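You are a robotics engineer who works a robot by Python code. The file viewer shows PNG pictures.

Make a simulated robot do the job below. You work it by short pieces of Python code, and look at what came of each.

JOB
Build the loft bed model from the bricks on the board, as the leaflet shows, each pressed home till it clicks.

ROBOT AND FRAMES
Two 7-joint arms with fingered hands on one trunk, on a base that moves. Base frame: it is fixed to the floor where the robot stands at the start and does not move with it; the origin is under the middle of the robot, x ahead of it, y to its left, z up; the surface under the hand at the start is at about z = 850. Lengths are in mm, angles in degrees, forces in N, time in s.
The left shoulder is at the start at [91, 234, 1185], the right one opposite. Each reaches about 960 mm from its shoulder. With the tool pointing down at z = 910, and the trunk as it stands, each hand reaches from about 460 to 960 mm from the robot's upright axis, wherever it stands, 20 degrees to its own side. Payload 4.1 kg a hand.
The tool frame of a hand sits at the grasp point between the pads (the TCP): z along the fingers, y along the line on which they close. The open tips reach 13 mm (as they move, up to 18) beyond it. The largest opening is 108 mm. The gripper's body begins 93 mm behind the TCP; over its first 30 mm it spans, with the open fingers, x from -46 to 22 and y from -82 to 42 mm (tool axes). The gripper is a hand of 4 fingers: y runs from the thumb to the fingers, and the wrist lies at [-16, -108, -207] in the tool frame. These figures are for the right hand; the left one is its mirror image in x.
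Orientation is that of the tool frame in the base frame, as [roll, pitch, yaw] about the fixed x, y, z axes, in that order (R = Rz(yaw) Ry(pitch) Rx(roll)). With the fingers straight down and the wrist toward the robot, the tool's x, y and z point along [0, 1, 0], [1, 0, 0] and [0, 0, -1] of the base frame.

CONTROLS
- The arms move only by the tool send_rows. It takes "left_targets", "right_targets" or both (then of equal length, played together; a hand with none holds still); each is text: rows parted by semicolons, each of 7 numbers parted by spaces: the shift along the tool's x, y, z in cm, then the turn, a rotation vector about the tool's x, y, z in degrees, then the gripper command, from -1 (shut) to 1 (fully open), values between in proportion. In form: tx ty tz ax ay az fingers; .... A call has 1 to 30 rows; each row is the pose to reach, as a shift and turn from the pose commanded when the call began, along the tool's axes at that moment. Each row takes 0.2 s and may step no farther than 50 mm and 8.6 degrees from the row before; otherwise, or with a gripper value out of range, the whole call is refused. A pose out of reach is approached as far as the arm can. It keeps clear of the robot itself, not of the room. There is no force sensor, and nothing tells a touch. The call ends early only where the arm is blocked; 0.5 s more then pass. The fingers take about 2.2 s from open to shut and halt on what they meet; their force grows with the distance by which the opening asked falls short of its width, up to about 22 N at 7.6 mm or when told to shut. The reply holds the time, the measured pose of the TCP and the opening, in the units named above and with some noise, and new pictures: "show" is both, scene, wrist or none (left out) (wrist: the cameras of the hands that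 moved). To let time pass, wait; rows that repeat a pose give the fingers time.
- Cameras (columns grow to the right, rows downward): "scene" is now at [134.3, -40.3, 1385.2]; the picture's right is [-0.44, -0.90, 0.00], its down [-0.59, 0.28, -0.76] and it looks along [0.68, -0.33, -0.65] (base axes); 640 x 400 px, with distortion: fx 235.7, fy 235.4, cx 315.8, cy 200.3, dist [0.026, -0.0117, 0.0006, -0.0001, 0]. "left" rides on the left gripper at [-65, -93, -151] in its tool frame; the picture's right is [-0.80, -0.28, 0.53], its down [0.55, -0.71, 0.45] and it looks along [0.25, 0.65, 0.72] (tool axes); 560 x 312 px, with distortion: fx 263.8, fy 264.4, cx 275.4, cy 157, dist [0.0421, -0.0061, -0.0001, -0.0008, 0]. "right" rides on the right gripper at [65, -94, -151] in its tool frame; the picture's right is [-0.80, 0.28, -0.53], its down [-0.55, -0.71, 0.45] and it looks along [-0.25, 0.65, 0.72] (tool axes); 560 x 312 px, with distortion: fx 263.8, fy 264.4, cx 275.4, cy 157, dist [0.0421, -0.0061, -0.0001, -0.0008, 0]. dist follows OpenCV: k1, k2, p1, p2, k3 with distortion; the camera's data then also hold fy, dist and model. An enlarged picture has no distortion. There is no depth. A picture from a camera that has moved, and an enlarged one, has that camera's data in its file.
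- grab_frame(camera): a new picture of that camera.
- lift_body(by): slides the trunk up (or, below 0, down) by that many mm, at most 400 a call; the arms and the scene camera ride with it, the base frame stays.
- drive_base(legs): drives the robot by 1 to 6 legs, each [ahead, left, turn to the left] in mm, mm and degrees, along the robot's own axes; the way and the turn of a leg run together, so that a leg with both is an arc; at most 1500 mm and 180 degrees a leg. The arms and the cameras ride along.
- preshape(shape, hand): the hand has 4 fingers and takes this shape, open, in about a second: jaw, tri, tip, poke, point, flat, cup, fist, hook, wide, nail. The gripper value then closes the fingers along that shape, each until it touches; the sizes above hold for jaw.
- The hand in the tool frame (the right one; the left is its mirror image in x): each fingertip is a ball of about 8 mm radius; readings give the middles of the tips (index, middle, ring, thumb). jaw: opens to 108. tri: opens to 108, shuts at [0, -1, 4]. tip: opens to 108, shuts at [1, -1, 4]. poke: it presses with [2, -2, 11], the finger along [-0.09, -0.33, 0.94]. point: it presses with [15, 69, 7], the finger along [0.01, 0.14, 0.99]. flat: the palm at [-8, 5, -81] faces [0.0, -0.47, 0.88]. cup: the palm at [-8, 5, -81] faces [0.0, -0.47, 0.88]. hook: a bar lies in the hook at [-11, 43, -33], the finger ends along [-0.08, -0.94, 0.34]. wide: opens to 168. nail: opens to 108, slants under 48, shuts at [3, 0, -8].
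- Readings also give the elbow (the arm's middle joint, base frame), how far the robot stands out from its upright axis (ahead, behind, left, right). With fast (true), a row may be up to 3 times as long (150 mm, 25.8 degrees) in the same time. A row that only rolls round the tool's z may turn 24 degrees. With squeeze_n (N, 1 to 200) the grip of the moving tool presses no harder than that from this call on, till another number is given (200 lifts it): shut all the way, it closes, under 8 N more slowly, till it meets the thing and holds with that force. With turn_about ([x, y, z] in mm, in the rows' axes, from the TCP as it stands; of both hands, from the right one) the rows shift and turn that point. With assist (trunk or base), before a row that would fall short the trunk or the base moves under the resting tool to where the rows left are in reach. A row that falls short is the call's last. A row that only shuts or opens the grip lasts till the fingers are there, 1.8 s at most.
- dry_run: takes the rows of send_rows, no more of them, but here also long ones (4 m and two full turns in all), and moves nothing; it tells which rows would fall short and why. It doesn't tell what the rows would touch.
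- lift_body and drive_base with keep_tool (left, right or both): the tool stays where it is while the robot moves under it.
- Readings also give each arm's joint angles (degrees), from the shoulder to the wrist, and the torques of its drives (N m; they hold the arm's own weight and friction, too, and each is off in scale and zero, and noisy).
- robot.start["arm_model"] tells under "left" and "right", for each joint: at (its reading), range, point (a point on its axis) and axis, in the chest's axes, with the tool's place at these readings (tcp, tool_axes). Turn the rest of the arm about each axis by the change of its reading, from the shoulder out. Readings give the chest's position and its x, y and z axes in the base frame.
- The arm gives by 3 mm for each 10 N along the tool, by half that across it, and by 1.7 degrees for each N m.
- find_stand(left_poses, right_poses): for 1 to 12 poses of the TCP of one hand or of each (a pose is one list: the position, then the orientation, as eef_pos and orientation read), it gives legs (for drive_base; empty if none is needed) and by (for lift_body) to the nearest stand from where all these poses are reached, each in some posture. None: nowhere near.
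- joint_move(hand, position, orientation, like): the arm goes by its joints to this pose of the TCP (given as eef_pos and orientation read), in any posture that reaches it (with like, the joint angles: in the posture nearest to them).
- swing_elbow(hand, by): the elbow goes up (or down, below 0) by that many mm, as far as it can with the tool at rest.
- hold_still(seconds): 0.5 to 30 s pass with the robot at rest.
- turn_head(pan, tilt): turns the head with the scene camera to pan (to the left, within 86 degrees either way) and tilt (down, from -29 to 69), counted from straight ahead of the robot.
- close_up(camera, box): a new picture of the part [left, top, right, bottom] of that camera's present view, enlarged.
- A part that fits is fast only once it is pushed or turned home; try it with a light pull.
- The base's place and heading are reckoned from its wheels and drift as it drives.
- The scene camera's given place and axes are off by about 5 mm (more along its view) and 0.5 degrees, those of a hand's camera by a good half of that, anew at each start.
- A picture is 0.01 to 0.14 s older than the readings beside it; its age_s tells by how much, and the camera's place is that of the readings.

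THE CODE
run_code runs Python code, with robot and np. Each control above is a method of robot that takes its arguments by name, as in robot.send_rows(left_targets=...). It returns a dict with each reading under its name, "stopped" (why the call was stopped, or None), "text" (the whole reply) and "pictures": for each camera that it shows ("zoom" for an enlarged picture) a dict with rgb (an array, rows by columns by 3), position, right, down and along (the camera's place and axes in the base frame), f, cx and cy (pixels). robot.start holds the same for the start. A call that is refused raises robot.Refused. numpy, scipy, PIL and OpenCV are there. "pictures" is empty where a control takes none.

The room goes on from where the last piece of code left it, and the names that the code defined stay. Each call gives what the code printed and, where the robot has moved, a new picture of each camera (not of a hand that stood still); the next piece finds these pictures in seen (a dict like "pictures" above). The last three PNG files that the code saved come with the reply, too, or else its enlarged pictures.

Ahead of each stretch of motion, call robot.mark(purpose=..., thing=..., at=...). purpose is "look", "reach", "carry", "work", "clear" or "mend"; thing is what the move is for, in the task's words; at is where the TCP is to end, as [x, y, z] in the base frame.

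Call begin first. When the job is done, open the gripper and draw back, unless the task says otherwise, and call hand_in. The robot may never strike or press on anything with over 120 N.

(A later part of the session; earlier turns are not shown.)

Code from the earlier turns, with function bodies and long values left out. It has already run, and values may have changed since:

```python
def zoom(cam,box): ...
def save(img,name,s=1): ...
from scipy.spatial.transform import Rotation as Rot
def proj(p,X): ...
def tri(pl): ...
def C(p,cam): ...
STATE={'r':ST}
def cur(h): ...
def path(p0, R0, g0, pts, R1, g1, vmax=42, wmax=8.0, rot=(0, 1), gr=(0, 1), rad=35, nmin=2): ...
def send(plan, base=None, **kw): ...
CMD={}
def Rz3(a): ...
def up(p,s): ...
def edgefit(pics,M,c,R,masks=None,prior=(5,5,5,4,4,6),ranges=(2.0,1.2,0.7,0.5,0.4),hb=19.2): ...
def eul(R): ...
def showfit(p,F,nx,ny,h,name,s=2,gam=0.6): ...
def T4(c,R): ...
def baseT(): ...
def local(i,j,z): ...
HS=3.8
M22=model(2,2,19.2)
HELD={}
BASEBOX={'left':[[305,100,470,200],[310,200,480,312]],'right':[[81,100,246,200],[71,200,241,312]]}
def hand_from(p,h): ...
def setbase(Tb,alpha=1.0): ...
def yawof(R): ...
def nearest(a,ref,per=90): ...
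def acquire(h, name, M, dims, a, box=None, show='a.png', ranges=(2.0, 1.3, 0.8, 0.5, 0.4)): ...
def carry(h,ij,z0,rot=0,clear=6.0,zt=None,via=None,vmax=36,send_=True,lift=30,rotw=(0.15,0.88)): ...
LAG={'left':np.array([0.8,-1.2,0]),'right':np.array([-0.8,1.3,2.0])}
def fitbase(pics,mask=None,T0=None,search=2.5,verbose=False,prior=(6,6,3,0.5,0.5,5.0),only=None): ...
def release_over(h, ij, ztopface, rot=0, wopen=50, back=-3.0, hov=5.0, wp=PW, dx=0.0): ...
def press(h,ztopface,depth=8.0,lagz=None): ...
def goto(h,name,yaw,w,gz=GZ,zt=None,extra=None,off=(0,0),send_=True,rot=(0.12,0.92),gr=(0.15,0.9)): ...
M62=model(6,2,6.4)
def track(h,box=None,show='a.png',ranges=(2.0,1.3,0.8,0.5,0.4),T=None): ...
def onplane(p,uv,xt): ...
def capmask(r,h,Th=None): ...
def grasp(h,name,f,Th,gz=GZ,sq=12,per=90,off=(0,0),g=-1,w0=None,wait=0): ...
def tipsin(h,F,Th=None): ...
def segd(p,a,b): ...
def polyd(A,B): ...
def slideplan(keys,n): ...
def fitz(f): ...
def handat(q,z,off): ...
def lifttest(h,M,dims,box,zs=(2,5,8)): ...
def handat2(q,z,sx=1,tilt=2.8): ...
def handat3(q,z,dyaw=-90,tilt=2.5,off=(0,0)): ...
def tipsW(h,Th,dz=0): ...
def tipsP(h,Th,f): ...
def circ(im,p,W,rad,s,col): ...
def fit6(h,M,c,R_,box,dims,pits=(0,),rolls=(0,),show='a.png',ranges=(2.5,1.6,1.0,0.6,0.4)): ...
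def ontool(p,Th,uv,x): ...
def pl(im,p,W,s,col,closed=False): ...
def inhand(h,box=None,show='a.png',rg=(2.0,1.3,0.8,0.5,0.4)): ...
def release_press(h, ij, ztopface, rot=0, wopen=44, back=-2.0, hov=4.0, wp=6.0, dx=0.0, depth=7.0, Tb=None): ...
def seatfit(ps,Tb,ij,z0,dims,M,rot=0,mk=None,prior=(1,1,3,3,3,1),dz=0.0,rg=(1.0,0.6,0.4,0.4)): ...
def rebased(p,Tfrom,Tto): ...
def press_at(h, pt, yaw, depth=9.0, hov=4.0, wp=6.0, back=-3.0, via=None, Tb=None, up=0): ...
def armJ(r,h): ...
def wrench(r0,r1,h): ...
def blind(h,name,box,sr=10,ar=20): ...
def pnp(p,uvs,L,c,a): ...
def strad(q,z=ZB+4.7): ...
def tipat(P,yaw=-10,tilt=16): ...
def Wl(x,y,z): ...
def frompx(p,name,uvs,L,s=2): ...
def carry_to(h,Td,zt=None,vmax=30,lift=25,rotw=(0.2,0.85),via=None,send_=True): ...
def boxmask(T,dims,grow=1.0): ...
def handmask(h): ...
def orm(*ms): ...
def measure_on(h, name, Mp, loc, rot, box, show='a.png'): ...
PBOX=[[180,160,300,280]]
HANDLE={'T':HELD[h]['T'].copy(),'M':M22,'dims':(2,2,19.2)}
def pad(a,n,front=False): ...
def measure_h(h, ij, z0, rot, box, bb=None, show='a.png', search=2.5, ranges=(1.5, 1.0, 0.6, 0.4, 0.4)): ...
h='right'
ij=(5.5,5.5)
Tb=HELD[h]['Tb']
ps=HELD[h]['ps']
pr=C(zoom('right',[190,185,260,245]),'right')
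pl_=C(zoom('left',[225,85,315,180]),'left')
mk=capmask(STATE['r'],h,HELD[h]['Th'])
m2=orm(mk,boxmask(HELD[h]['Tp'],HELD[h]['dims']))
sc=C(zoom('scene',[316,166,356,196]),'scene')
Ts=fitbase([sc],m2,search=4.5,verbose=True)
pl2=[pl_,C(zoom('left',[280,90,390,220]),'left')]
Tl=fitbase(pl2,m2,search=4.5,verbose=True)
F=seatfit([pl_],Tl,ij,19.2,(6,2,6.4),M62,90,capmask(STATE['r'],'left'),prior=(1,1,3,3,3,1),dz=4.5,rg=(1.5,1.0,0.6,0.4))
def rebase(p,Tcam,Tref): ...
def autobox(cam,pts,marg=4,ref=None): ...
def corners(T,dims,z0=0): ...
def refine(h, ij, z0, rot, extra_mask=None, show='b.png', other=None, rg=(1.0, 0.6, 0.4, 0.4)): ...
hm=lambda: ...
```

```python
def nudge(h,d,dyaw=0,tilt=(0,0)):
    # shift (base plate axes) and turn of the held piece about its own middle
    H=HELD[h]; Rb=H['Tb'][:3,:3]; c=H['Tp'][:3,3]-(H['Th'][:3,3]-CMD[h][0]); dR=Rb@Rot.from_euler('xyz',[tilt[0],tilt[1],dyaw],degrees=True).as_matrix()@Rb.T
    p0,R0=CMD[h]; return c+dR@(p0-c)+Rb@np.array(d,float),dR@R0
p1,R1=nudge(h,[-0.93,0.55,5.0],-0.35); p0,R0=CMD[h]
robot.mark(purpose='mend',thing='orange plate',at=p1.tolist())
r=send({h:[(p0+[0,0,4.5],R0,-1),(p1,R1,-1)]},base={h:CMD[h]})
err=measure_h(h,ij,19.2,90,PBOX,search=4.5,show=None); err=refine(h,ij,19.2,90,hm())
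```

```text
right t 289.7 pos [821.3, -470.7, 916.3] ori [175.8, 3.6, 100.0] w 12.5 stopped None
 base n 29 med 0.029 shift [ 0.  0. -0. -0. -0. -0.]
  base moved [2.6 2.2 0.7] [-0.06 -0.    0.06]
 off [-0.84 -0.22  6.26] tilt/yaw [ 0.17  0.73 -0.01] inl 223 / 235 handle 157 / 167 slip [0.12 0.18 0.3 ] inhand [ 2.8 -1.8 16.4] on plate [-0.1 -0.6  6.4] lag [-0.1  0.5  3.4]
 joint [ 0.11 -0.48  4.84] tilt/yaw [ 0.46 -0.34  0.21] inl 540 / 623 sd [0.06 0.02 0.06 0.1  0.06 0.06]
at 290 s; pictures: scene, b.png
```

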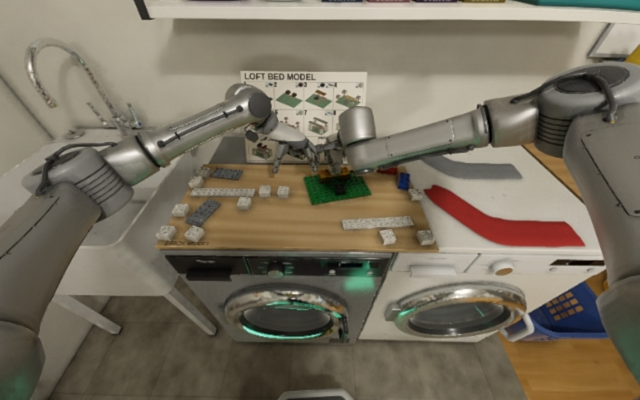

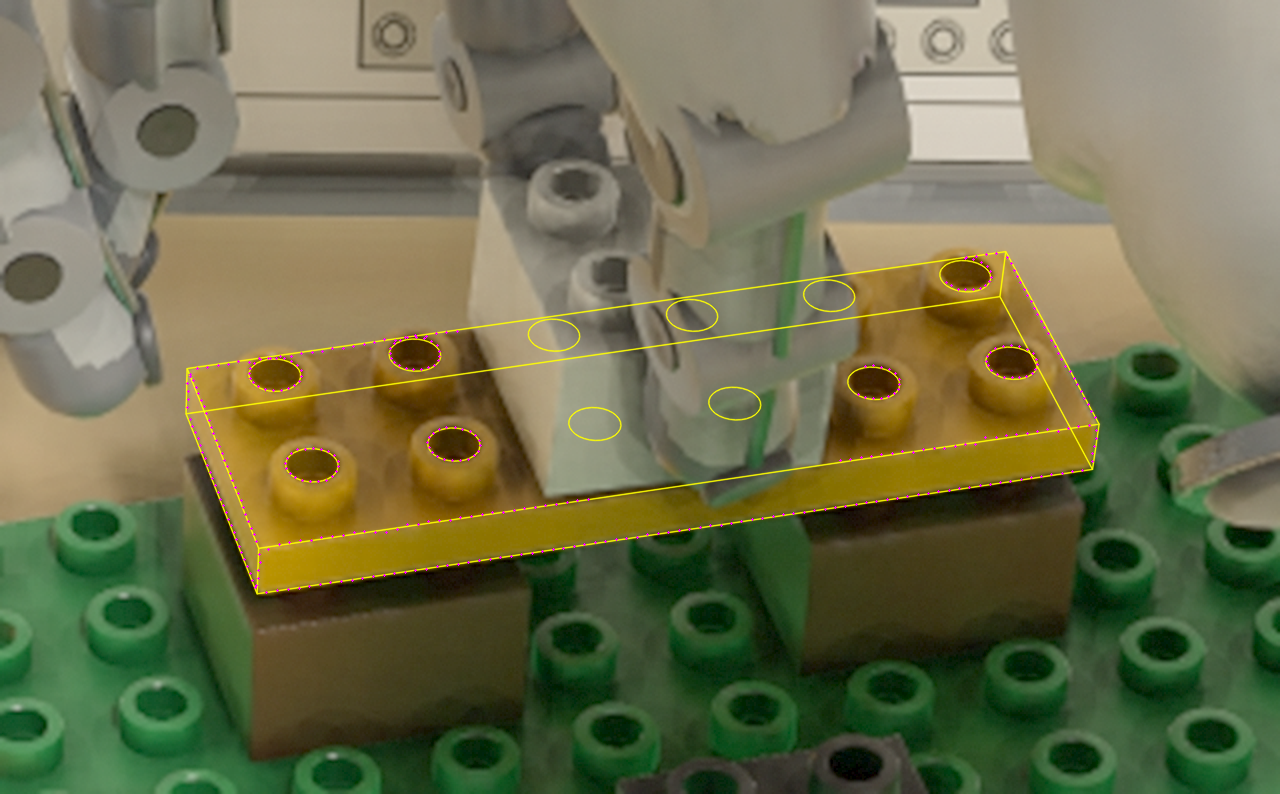

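```python
p1,R1=nudge(h,[-0.1,0.45,-0.4],-0.2,tilt=(-0.4,0)); p2=p1-[0,0,3.6]
robot.mark(purpose='carry',thing='orange plate',at=p2.tolist())
r0=STATE['r']
r=send({h:[(p1,R1,-1),(p1-[0,0,0.8],R1,-1),(p1-[0,0,2.2],R1,-1),(p2,R1,-1)]},base={h:CMD[h]})
err=measure_h(h,ij,19.2,90,PBOX,search=4.5,show=None); err=refine(h,ij,19.2,90,hm()); print(wrench(r0,r,h)[0])
```

```text
right t 291.0 pos [820.8, -468.9, 914.3] ori [175.6, 4.0, 99.5] w 12.5 stopped None
 base n 28 med 0.022 shift [ 0. -0. -0. -0. -0.  0.]
  base moved [1.8 3.3 0.3] [-0.06  0.03  0.06]
 off [-1.09  0.24  4.64] tilt/yaw [-0.26  0.98 -0.44] inl 222 / 236 handle 152 / 166 slip [-0.01 -0.01 -0.05] inhand [ 2.8 -1.8 16.4] on plate [-0.1 -0.7  6.2] lag [-1.   1.7  5.1]
 joint [-0.22  0.02  3.34] tilt/yaw [ 0.19 -0.   -0.17] inl 546 / 621 sd [0.05 0.02 0.05 0.09 0.06 0.06]
[-1.62 -1.14  3.83  0.31 -0.32  0.09]
at 291 s; pictures: scene, b.png
```

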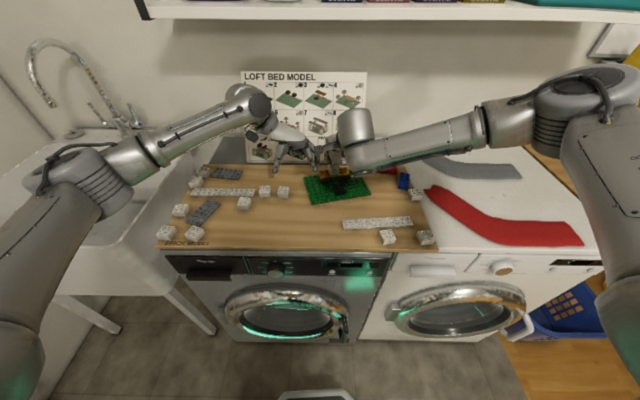

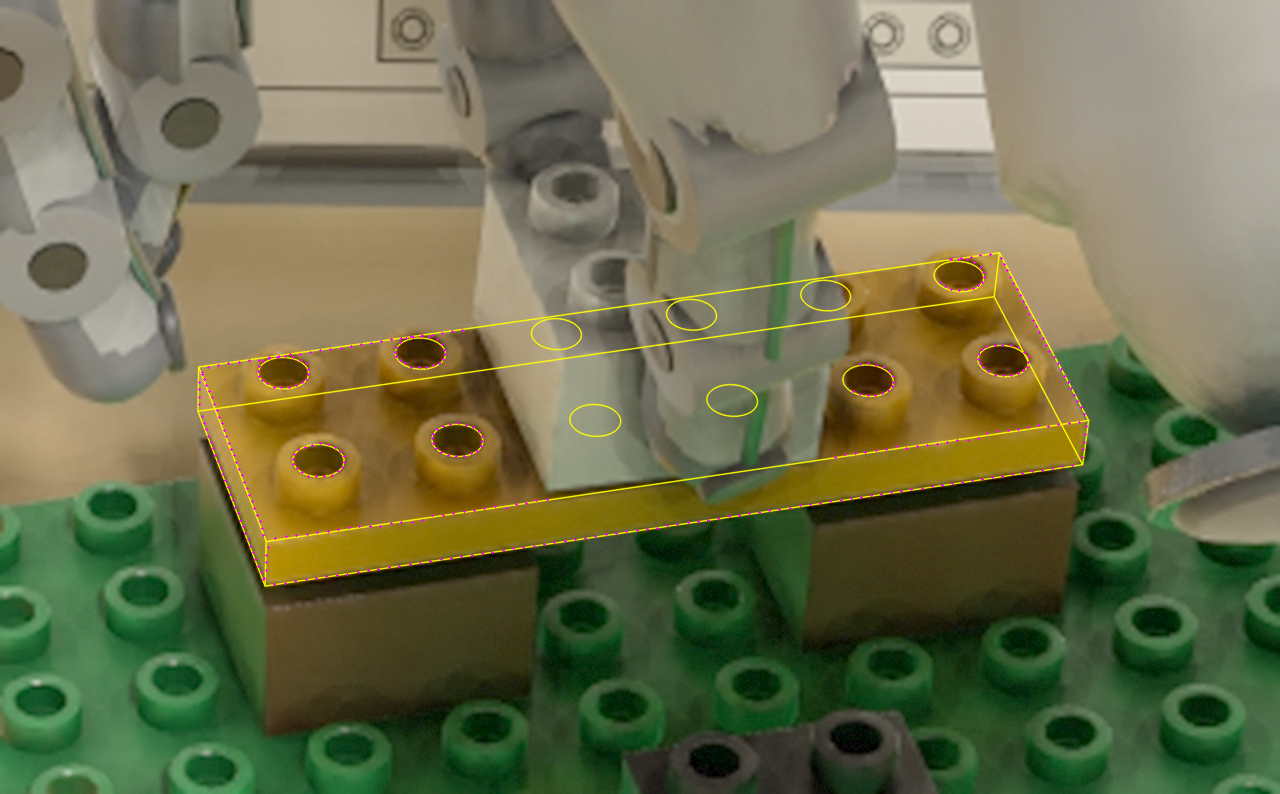

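```python
print(STATE['r']['left_fingertips'])
pl2=[C(zoom('left',[225,85,315,180]),'left'),C(zoom('left',[280,90,390,220]),'left')]
ThL=hand_from(pl2[0],'left'); mkL=orm(capmask(STATE['r'],'left',ThL),capmask(STATE['r'],'right'),boxmask(HELD[h]['Tp'],HELD[h]['dims']))
Tl=fitbase(pl2,mkL,search=4.5,verbose=True); lagL=ThL[:3,3]-CMD['left'][0]; print(lagL)
tp=np.array(STATE['r']['left_fingertips'])[:2].mean(0)
p0,R0=CMD['left']
tgt=(Tl@np.r_[local(3.45,5.5,19.2+3.3+6.4+HS+7.5+2.4),1])[:3]
pc=tgt-ThL[:3,:3]@tp-lagL; print(pc)
rowsL=path(p0,R0,1.0,[pc+[0,0,7],pc-[0,0,7.0]],R0,1.0,vmax=9,rad=6)
pr,Rr=CMD[h]; n=len(rowsL); rowsR=[(pr-[0,0,np.clip((pc[2]-1.5-q[0][2])/5.5,0,1)*2.0],Rr,-1) for q in rowsL]
robot.mark(purpose='work',thing='orange plate',at=(pc-[0,0,3]).tolist())
r0=STATE['r']
r=send({'left':rowsL,h:rowsR},base={'left':CMD['left'],h:CMD[h]})
print(r['left_fingertips'],wrench(r0,r,'left')[0],wrench(r0,r,h)[0])
err=measure_h(h,ij,19.2,90,PBOX,search=4.5,show='a.png'); err=refine(h,ij,19.2,90,orm(hm(),capmask(r,'left')))
```

```text
[[-9.6, 56.4, 5.5], [8.7, 61.1, 4.1], [27.0, -8.5, -59.9], [6.9, -60.7, 1.7]]
 base n 48 med 0.027 shift [-0.  0.  0.  0. -0.  0.]
  base moved [1.2 2.7 0.8] [ 0.14 -0.07  0.24]
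[-0.72 -0.11  0.98]
[ 803.47 -377.49  915.21]
left t 293.1 pos [803.3, -378.9, 912.2] ori [179.2, -0.3, 10.5] w 104.8 stopped None
right t 293.1 pos [820.1, -469.2, 913.8] ori [175.6, 4.1, 99.5] w 12.6 stopped None
[[-9.6, 56.4, 5.5], [8.7, 61.1, 4.1], [27.0, -8.5, -59.9], [8.1, -61.8, 2.3]] [ 0.74  0.64  7.54 -0.04  0.3  -0.26] [-0.01 -0.59  3.15 -0.07  0.1  -0.03]
 base n 30 med 0.026 shift [ 0. -0. -0.  0.  0.  0.]
  base moved [2.2 3.5 0.1] [ 0.03 -0.01  0.04]
 off [-1.63  0.47  5.69] tilt/yaw [-3.58  0.4  -1.83] inl 124 / 187 handle 131 / 156 slip [-0.04 -0.12 -0.42] inhand [ 2.8 -2.  15.9] on plate [-0.5 -1.3  5. ] lag [-0.5  1.9  6.4]
 joint [-0.24 -0.04  3.1 ] tilt/yaw [-0.6   0.22 -0.3 ] inl 417 / 472 sd [0.06 0.02 0.07 0.14 0.07 0.07]
at 293 s; pictures: scene, left, a.png, b.png
```

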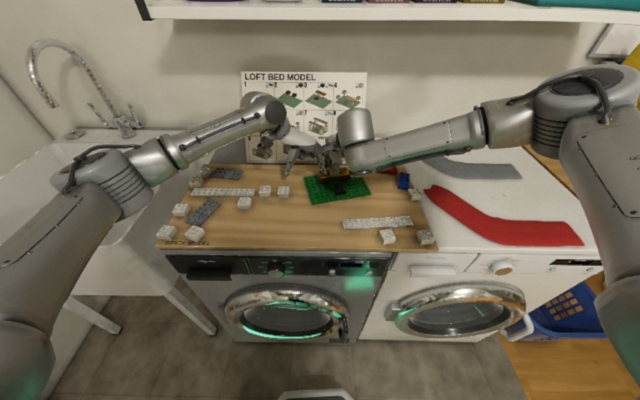

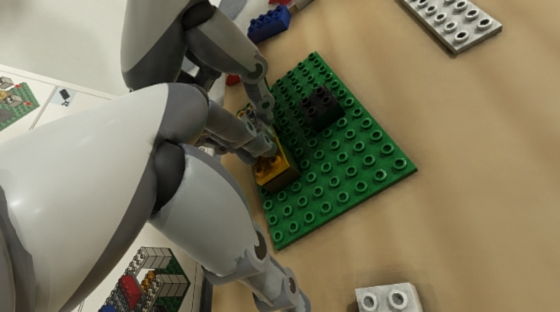

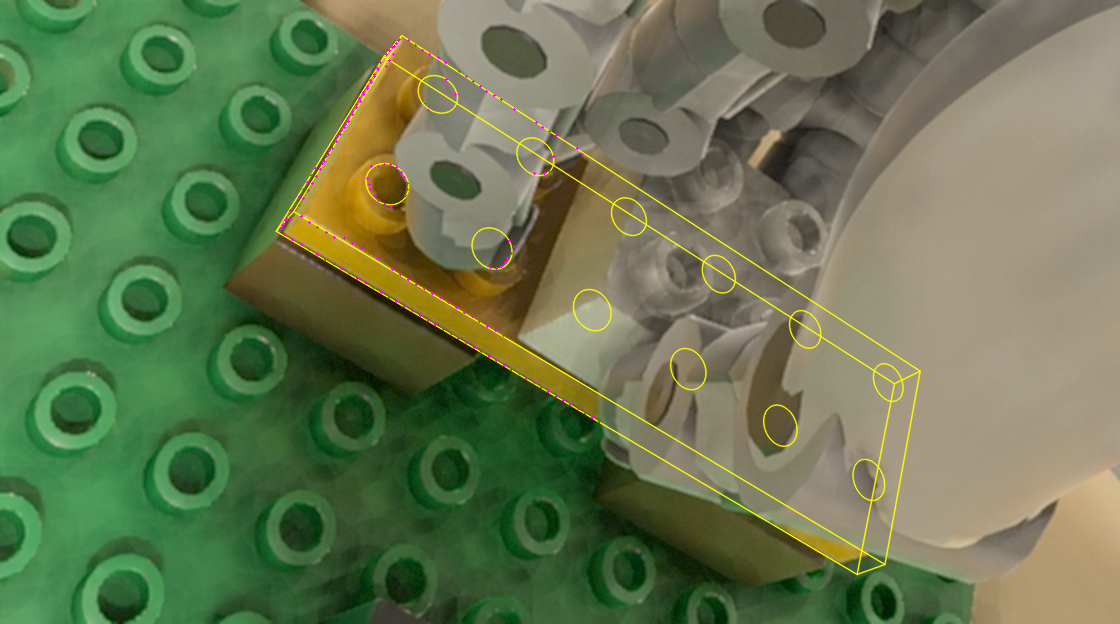

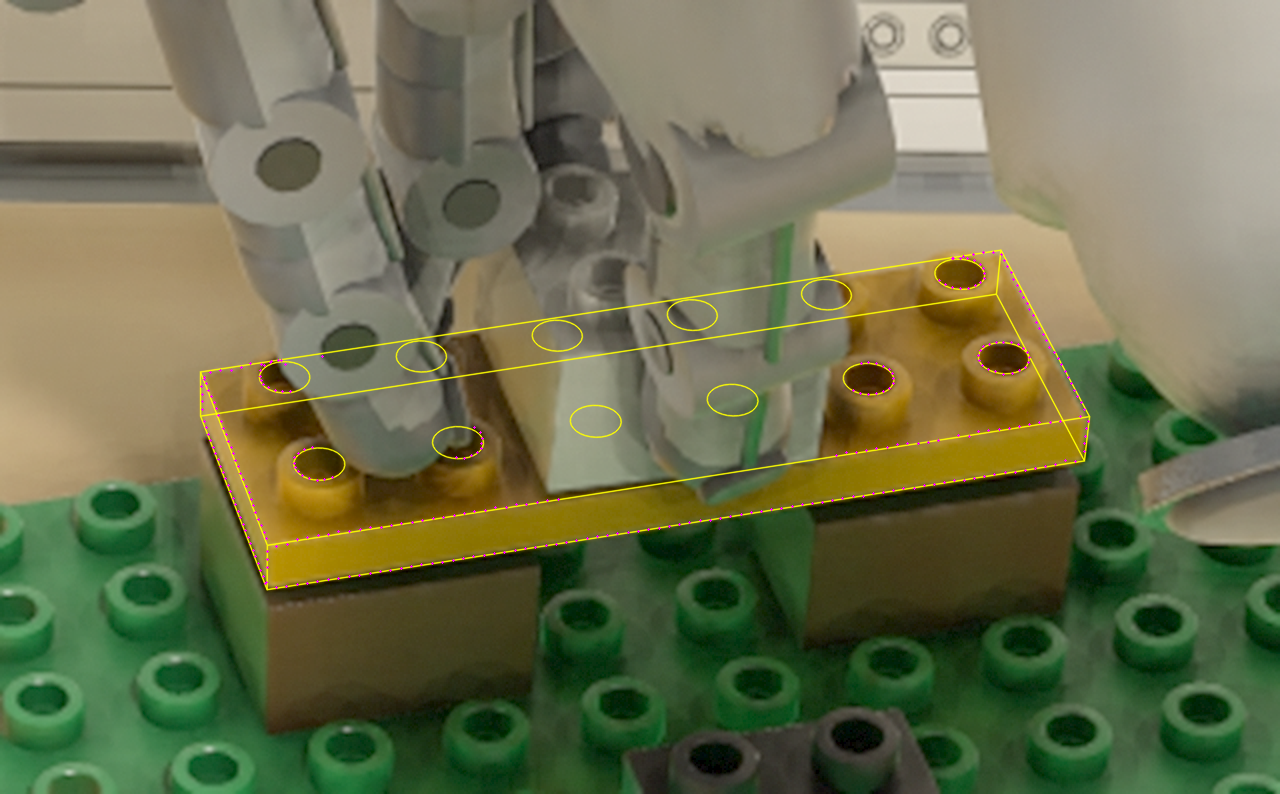

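```python
p0,R0=CMD['left']; pr,Rr=CMD[h]
rowsL=[(p0-[0,0,d],R0,1.0) for d in (2.5,5.5,8.0)]; rowsR=[(pr-[0,0,d],Rr,-1) for d in (0.4,0.9,1.3)]
robot.mark(purpose='work',thing='orange plate',at=(p0-[0,0,0]).tolist())
r=send({'left':rowsL,h:rowsR},base={'left':CMD['left'],h:CMD[h]})
print(r['left_fingertips'],wrench(r0,r,'left')[0],wrench(r0,r,h)[0],CMD['left'][0])
def scenefit(ij,z0,dims,M,rot,mk,dz=0,prior=(0.06,0.06,3,3,3,0.15),show='b.png',rg=(1.5,1.0,0.6,0.4),tilt=None):
    ref=C(robot.grab_frame(camera='scene')['pictures']['scene'],'scene'); T0=baseT()@T4(local(*ij,z0+dz),Rz3(rot))
    s1=C(zoom('scene',autobox('scene',corners(T0,dims),6,ref)),'scene'); s2=C(zoom('scene',autobox('scene',corners(baseT(),(8,12,0)),1,ref)),'scene')
    Ts=fitbase([s1,s2],orm(mk,boxmask(T0,dims)),search=4.5)
    F=seatfit([s1],Ts,ij,z0,dims,M,rot,mk,prior=prior,dz=dz,rg=rg)
    if show: showfit(s1,F,*dims,show)
    return F,Ts
F,Ts=scenefit(ij,19.2,(6,2,6.4),M62,90,orm(hm(),capmask(r,'left'),capmask(r,h)),dz=1.8)
```

```text
left t 294.2 pos [804.4, -378.4, 908.7] ori [178.2, -0.6, 10.4] w 105.1 stopped None
right t 294.2 pos [819.9, -468.8, 913.2] ori [175.6, 4.1, 99.6] w 13.3 stopped None
[[-9.6, 56.4, 5.5], [8.7, 61.1, 4.1], [27.0, -8.5, -59.9], [8.1, -61.8, 2.3]] [ 0.22  1.69 14.77 -0.46  0.45 -0.42] [ 2.4   0.99  1.07 -0.09  0.11  0.04] [ 803.47 -377.49  900.21]
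 seat (5.5, 5.5) [-0.04 -0.11  1.58] tilt/yaw [-1.87  0.38  0.04] inl 287 / 331 sd [0.06 0.03 0.07 0.17 0.07 0.08]
at 294 s; pictures: scene, left, b.png
```

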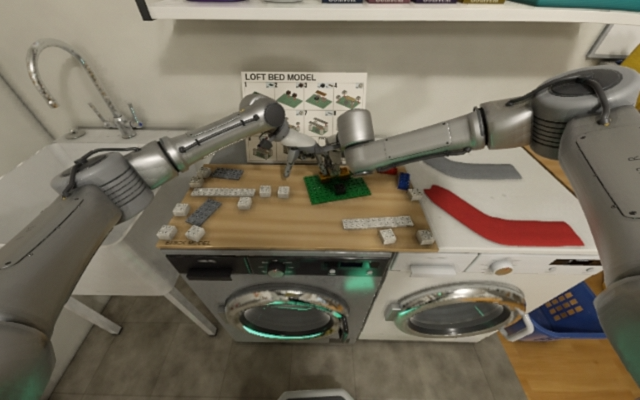

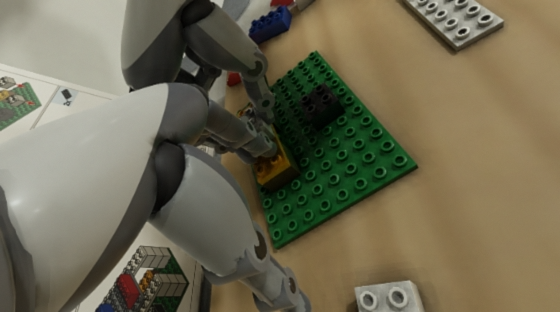

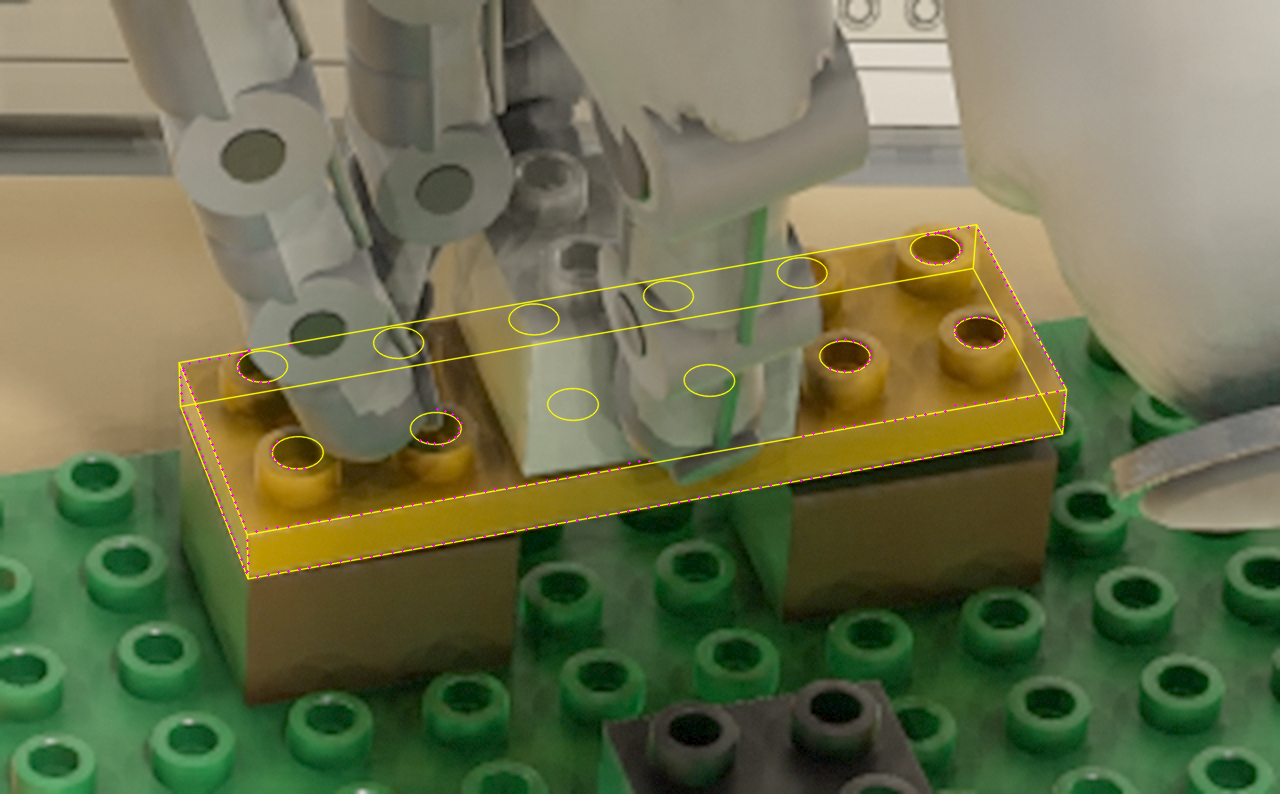

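```python
pr_=C(zoom('right',[205,150,285,230]),'right'); save((255*(up(pr_,2)/255.)**0.6).astype(np.uint8),'a.png')
sc=C(zoom('scene',[320,160,344,184]),'scene'); save((255*(up(sc,2)/255.)**0.6).astype(np.uint8),'b.png')
pl_=C(zoom('left',[215,95,295,175]),'left'); save((255*(up(pl_,2)/255.)**0.6).astype(np.uint8),'c.png')
print(pr_['rgb'].shape,sc['rgb'].shape)
```

```text
(312, 560, 3) (397, 640, 3)
at 294 s; pictures: a.png, b.png, c.png
```

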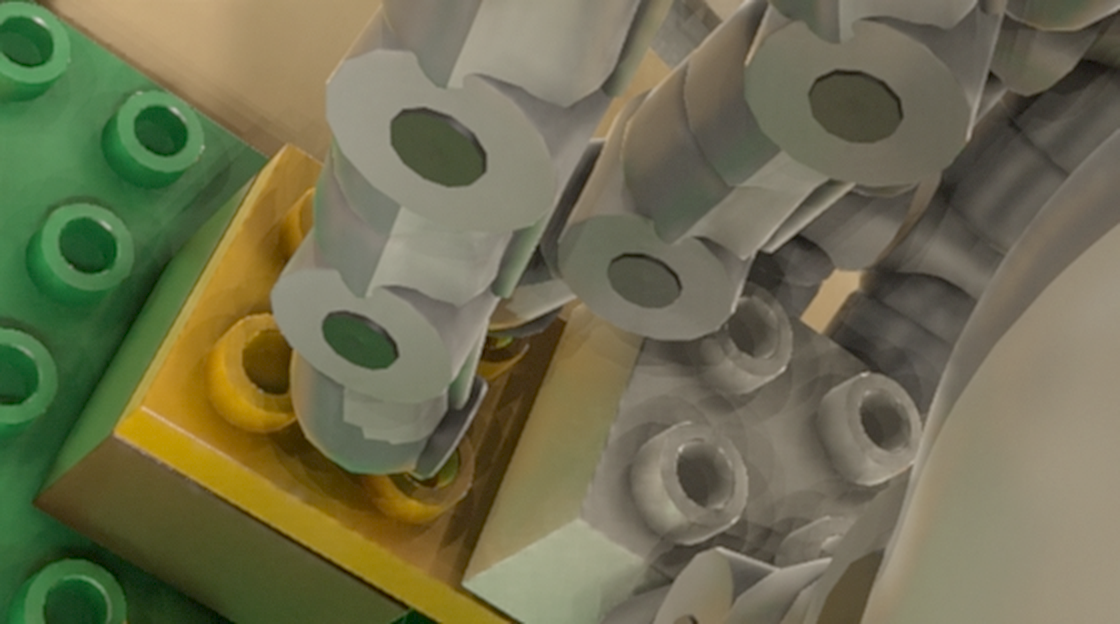

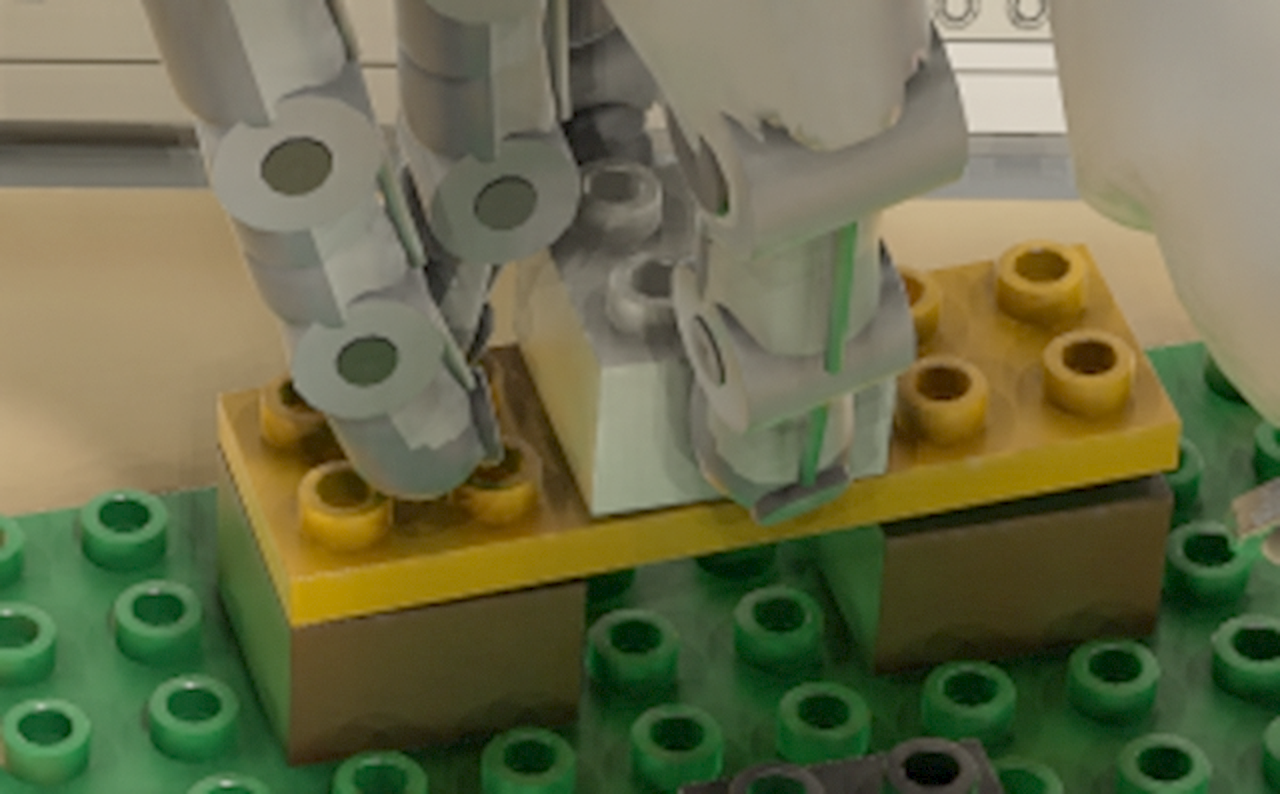

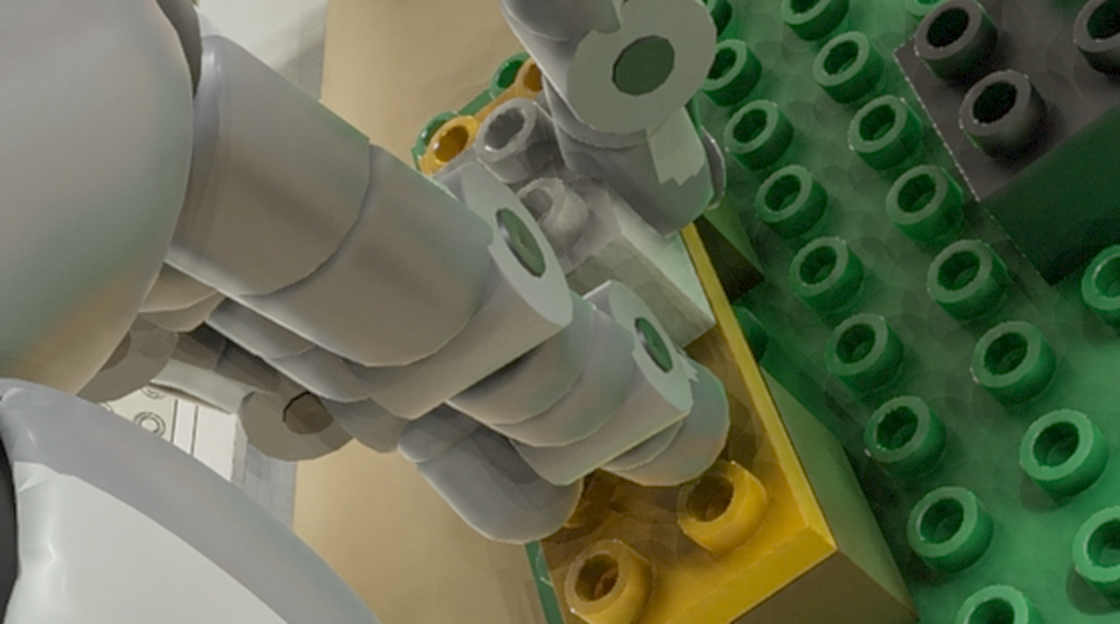

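```python
Tr=fitbase([C(zoom(h,b),h) for b in BASEBOX[h]],capmask(r,h),search=4.5)
a=rebase(pr_,Tr,Ts); Tpl=T4(F['c'],F['R'])
for nm,u,v in [('mid DIP',(644,280),(504,203)),('idx DIP',(360,340),(367,360)),('idx PIP',(438,147),(296,166))]:
    X,res=tri([(a,(np.array(u)+0.5)/2-0.5),(sc,(np.array(v)+0.5)/2-0.5)]); print(nm,(np.linalg.inv(Tpl)@np.r_[X,1])[:3].round(1),res)
```

```text
mid DIP [20.6 -1.  36.2] [0.1 0.1]
idx DIP [39.7 17.  33.7] [0. 0.]
idx PIP [47.  18.7 60.2] [0.1 0.1]
at 294 s; pictures: 746_zoom.png, 747_zoom.png
```

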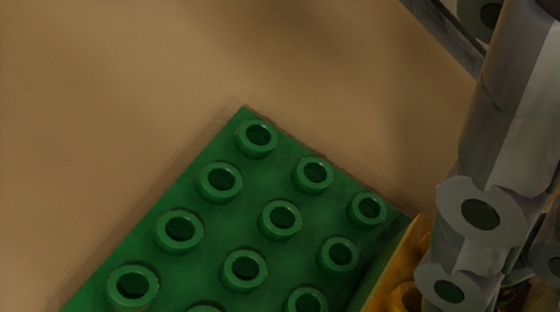

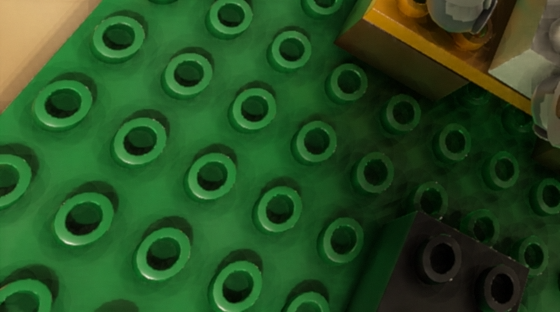

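```python
p0,R0=CMD['left']; pr,Rr=CMD[h]; print(pr,cur(h)[0])
Rb=Ts[:3,:3]; ex,ey=Rb[:,0],Rb[:,1]
piv=(Tpl@[-16,0,6.4,1])[:3]-(cur(h)[0]-pr)
def peel(ang,dz,dy=0):
    dR=Rot.from_rotvec(ex*np.radians(ang)).as_matrix(); return (piv+dR@(pr-piv)+[0,0,dz]-ey*dy,dR@Rr,-1)
rowsR=[peel(0,1),peel(0,4),peel(2,8),peel(4,12,0.5),peel(4,16,3)]
rowsL=[(p0-[0,0,d],R0,1.0) for d in (3,5,5,5,5)]
robot.mark(purpose='work',thing='white brick used as handle',at=rowsR[-1][0].tolist())
r1=STATE['r']
r=send({'left':rowsL,h:rowsR},base={'left':CMD['left'],h:CMD[h]})
print(r['right_fingertips'],wrench(r0,r,'left')[0],wrench(r0,r,h)[0])
F,Ts=scenefit(ij,19.2,(6,2,6.4),M62,90,orm(capmask(r,'left'),capmask(r,h)),dz=1.6)
```

```text
[ 821.37 -470.01  906.27] [ 819.9 -468.8  913.2]
left t 296.5 pos [804.7, -380.4, 907.9] ori [177.1, -0.8, 10.4] w 105.4 stopped None
right t 296.5 pos [822.9, -473.3, 925.2] ori [175.8, 0.1, 99.5] w 13.2 stopped None
[[9.0, 14.2, 4.9], [-9.4, 16.6, 5.6], [-27.2, -5.2, -71.0], [-1.1, -19.5, 4.1]] [-3.07  6.17 22.02 -1.87 -0.21 -0.53] [-0.18 -0.01 -3.05 -0.09 -0.03 -0.08]
 seat (5.5, 5.5) [-0.04 -0.1   1.66] tilt/yaw [-1.84  0.34 -0.03] inl 343 / 398 sd [0.06 0.03 0.06 0.13 0.07 0.08]
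at 296 s; pictures: scene, right, b.png
```

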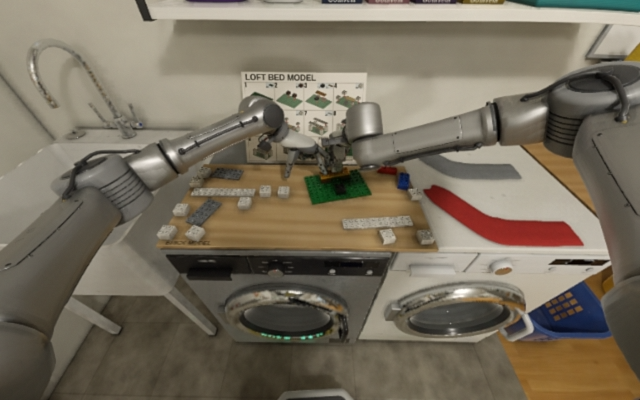

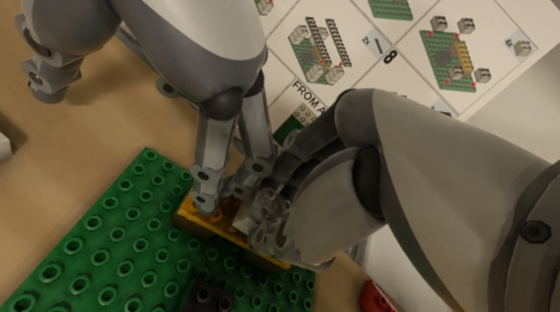

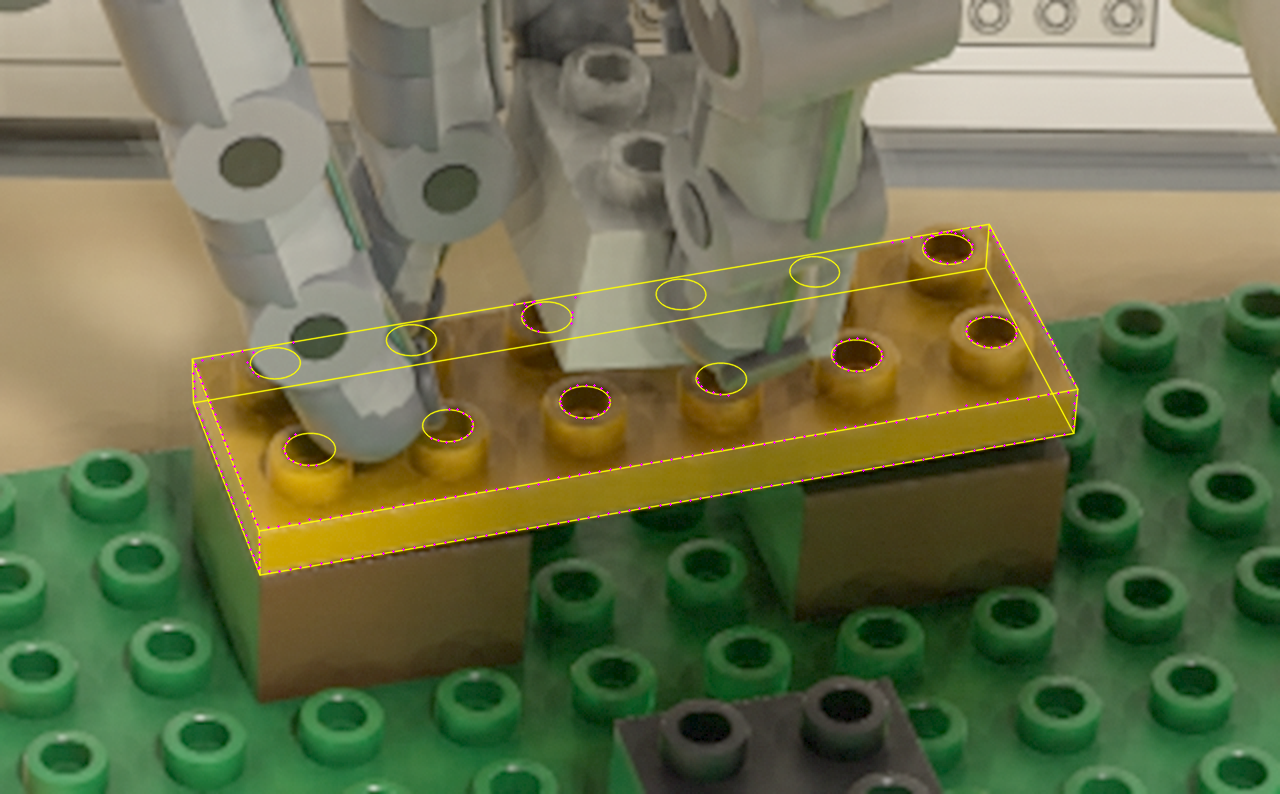

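```python
HELD[h]=dict(HANDLE); print(HELD[h].keys())
F,Th=inhand(h,rg=(3.0,2.0,1.3,0.8,0.5,0.4)); print(eul(HELD[h]['T'][:3,:3]),eul(F['R']))
print(eul(Ts[:3,:3]),Ts[:3,3],eul(Tl[:3,:3]),Tl[:3,3],eul(Tr[:3,:3]),Tr[:3,3])
```

```text
dict_keys(['T', 'M', 'dims'])
 pose [ 820.8 -471.3   49.1] [ 6.1 -1.3  9.6] 135 / 157 lag [-0.   0.7  3.5]
 tips [[15.8, 7.8, 11.4], [18.2, -10.6, 12.9], [-17.9, -2.4, 11.5]]
 inhand [ 2.56 -2.19 16.22]
[-173.51   -3.1    89.93] [ 6.06 -1.34  9.64]
[-0.02 -0.12 10.5 ] [ 790.12 -475.97  867.58] [ 0.14 -0.07 10.92] [ 787.88 -473.58  868.52] [-0.15  0.03 10.72] [ 788.14 -473.67  867.94]
at 296 s; pictures: a.png
```

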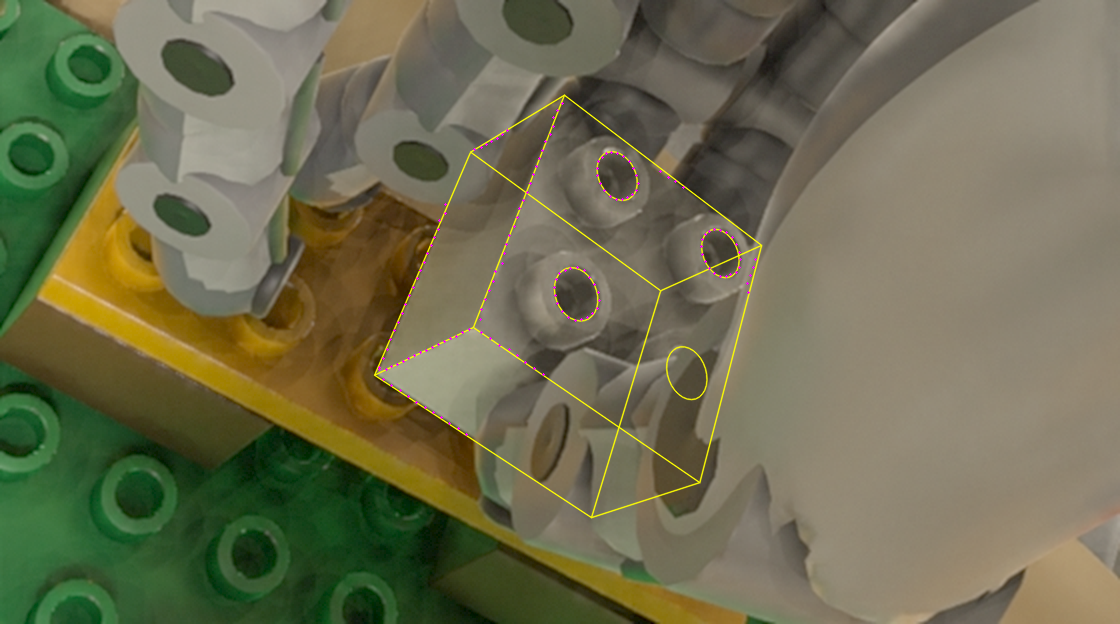

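```python
setbase(T4((Tl[:3,3]+Tr[:3,3])/2,Rz3(10.8))); HELD[h]['name']='W10'
ey=baseT()[:3,1]
p0,R0=CMD['left']; pA=np.r_[p0[:2],921.0]; pB=pA-ey*65.3; pC=np.r_[pB[:2],896.0]
rowsL=path(p0,R0,1.0,[pA,pB,np.r_[pB[:2],913.0]],R0,1.0,vmax=18,rad=5)
rowsL+=[(np.r_[pB[:2],z],R0,1.0) for z in (908,902,897,896)]
H=HELD[h]; Td=baseT()@T4(local(10.5,0.5,HS+3.0),Rz3(0)); Tc=Td@np.linalg.inv(H['T']); p1,R1=Tc[:3,3]-LAG[h],Tc[:3,:3]
pr,Rr=CMD[h]
rowsR=path(pr,Rr,-1,[pr-ey*25+[0,0,8],np.r_[p1[:2],915],p1],R1,-1,vmax=22,rad=20,rot=(0.1,0.8))
print(len(rowsL),len(rowsR),p1,eul(R1))
rowsL=[(p0+[0,0,4],R0,1.0)]+rowsL
robot.mark(purpose='work',thing='orange plate',at=(pC+[0,0,12]).tolist())
r=send({'left':rowsL,h:rowsR},base={'left':CMD['left'],h:CMD[h]})
print(r['left_fingertips'],wrench(r0,r,'left')[0])
F,Ts=scenefit(ij,19.2,(6,2,6.4),M62,90,orm(capmask(r,'left'),capmask(r,h)),dz=0.3)
```

```text
12 9 [ 758.26 -562.25  888.76] [176.89   6.48 100.73]
left t 299.7 pos [816.6, -445.0, 907.0] ori [177.4, -0.7, 10.8] w 103.3 stopped None
right t 299.7 pos [758.2, -563.1, 890.8] ori [176.8, 6.4, 100.7] w 13.3 stopped None
[[-9.5, 62.6, 2.8], [8.7, 60.6, 4.2], [27.0, -8.5, -59.9], [7.7, -60.7, 2.3]] [ 0.83  6.12 20.49 -1.23  0.21 -0.34]
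 seat (5.5, 5.5) [-0.04 -0.1   0.43] tilt/yaw [ 0.17  2.06 -0.12] inl 438 / 497 sd [0.06 0.02 0.05 0.08 0.06 0.08]
at 300 s; pictures: scene, right, left, b.png
```

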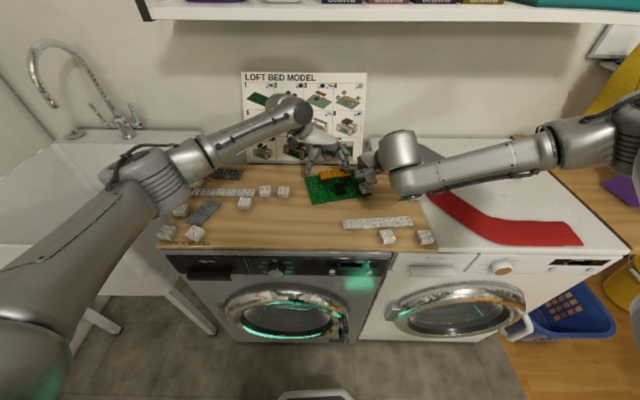

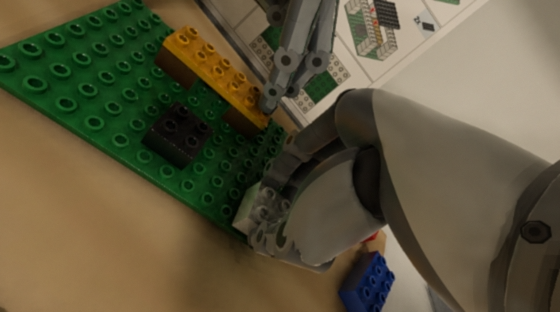

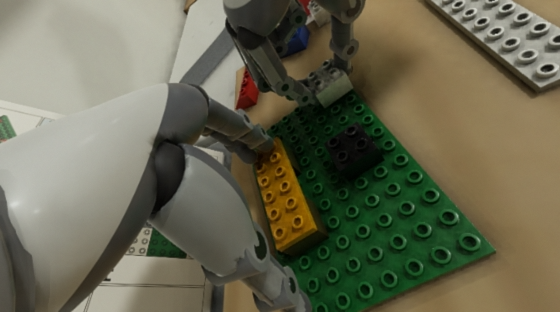

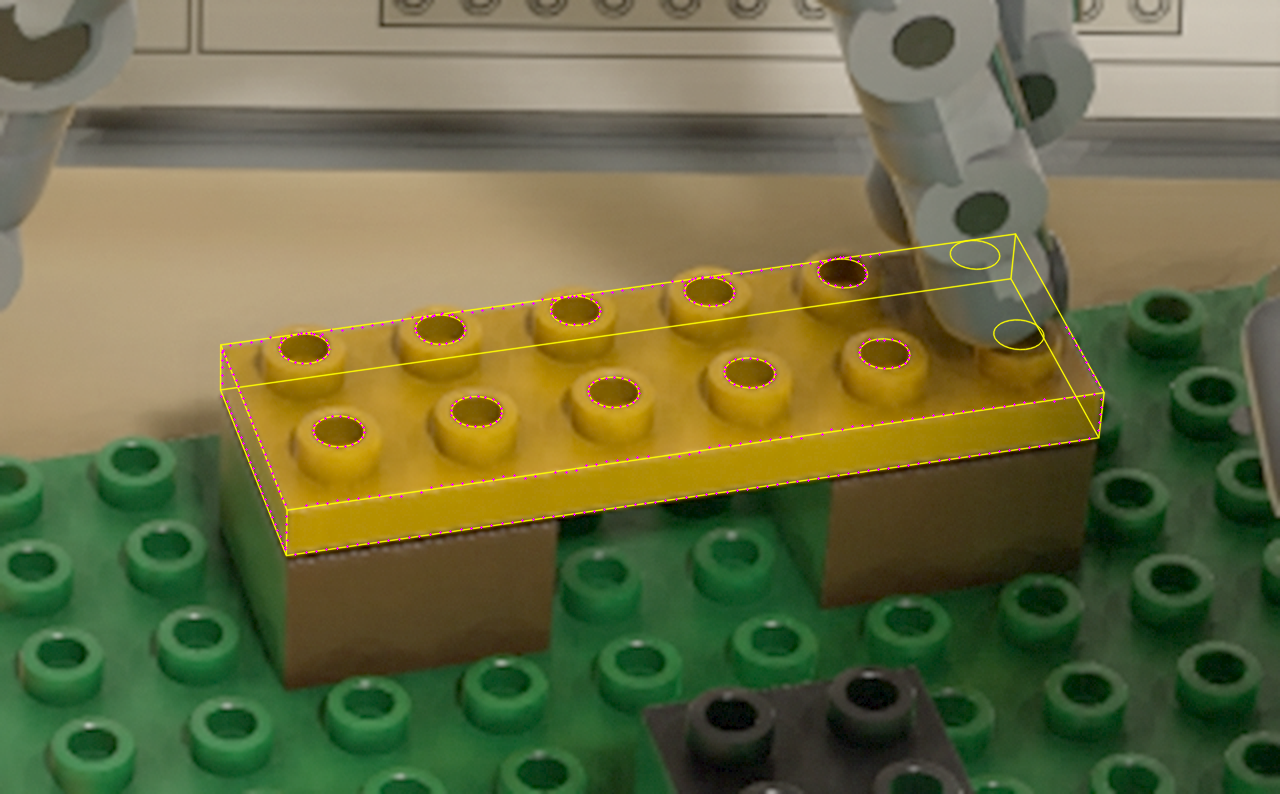

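```python
ex,ey=baseT()[:3,0],baseT()[:3,1]
p0,R0=CMD['left']; pA=np.r_[p0[:2],917.0]; pB=pA+ey*34.85-ex*16.0
rowsL=path(p0,R0,1.0,[pA,pB,np.r_[pB[:2],910.0]],R0,1.0,vmax=16,rad=4)
rowsL+=[(np.r_[pB[:2],z],R0,1.0) for z in (904,898,893,891.5)]
robot.mark(purpose='work',thing='orange plate',at=np.r_[pB[:2],907].tolist())
r=send({'left':rowsL},base={'left':CMD['left']})
print(r['left_fingertips'],wrench(r0,r,'left')[0])
F,Ts=scenefit(ij,19.2,(6,2,6.4),M62,90,orm(capmask(r,'left'),capmask(r,h)),dz=0.1)
```

```text
left t 302.2 pos [793.0, -411.9, 903.5] ori [177.7, -0.8, 10.7] w 102.7 stopped None
[[-9.3, 60.4, 3.7], [9.3, 60.0, 2.6], [27.0, -8.5, -59.9], [7.1, -62.5, 1.9]] [ 1.23  5.52 21.45 -0.96  0.36 -0.45]
 seat (5.5, 5.5) [-0.04 -0.09 -0.04] tilt/yaw [ 0.22  0.07 -0.06] inl 365 / 420 sd [0.06 0.02 0.05 0.1  0.06 0.07]
at 302 s; pictures: scene, left, b.png
```

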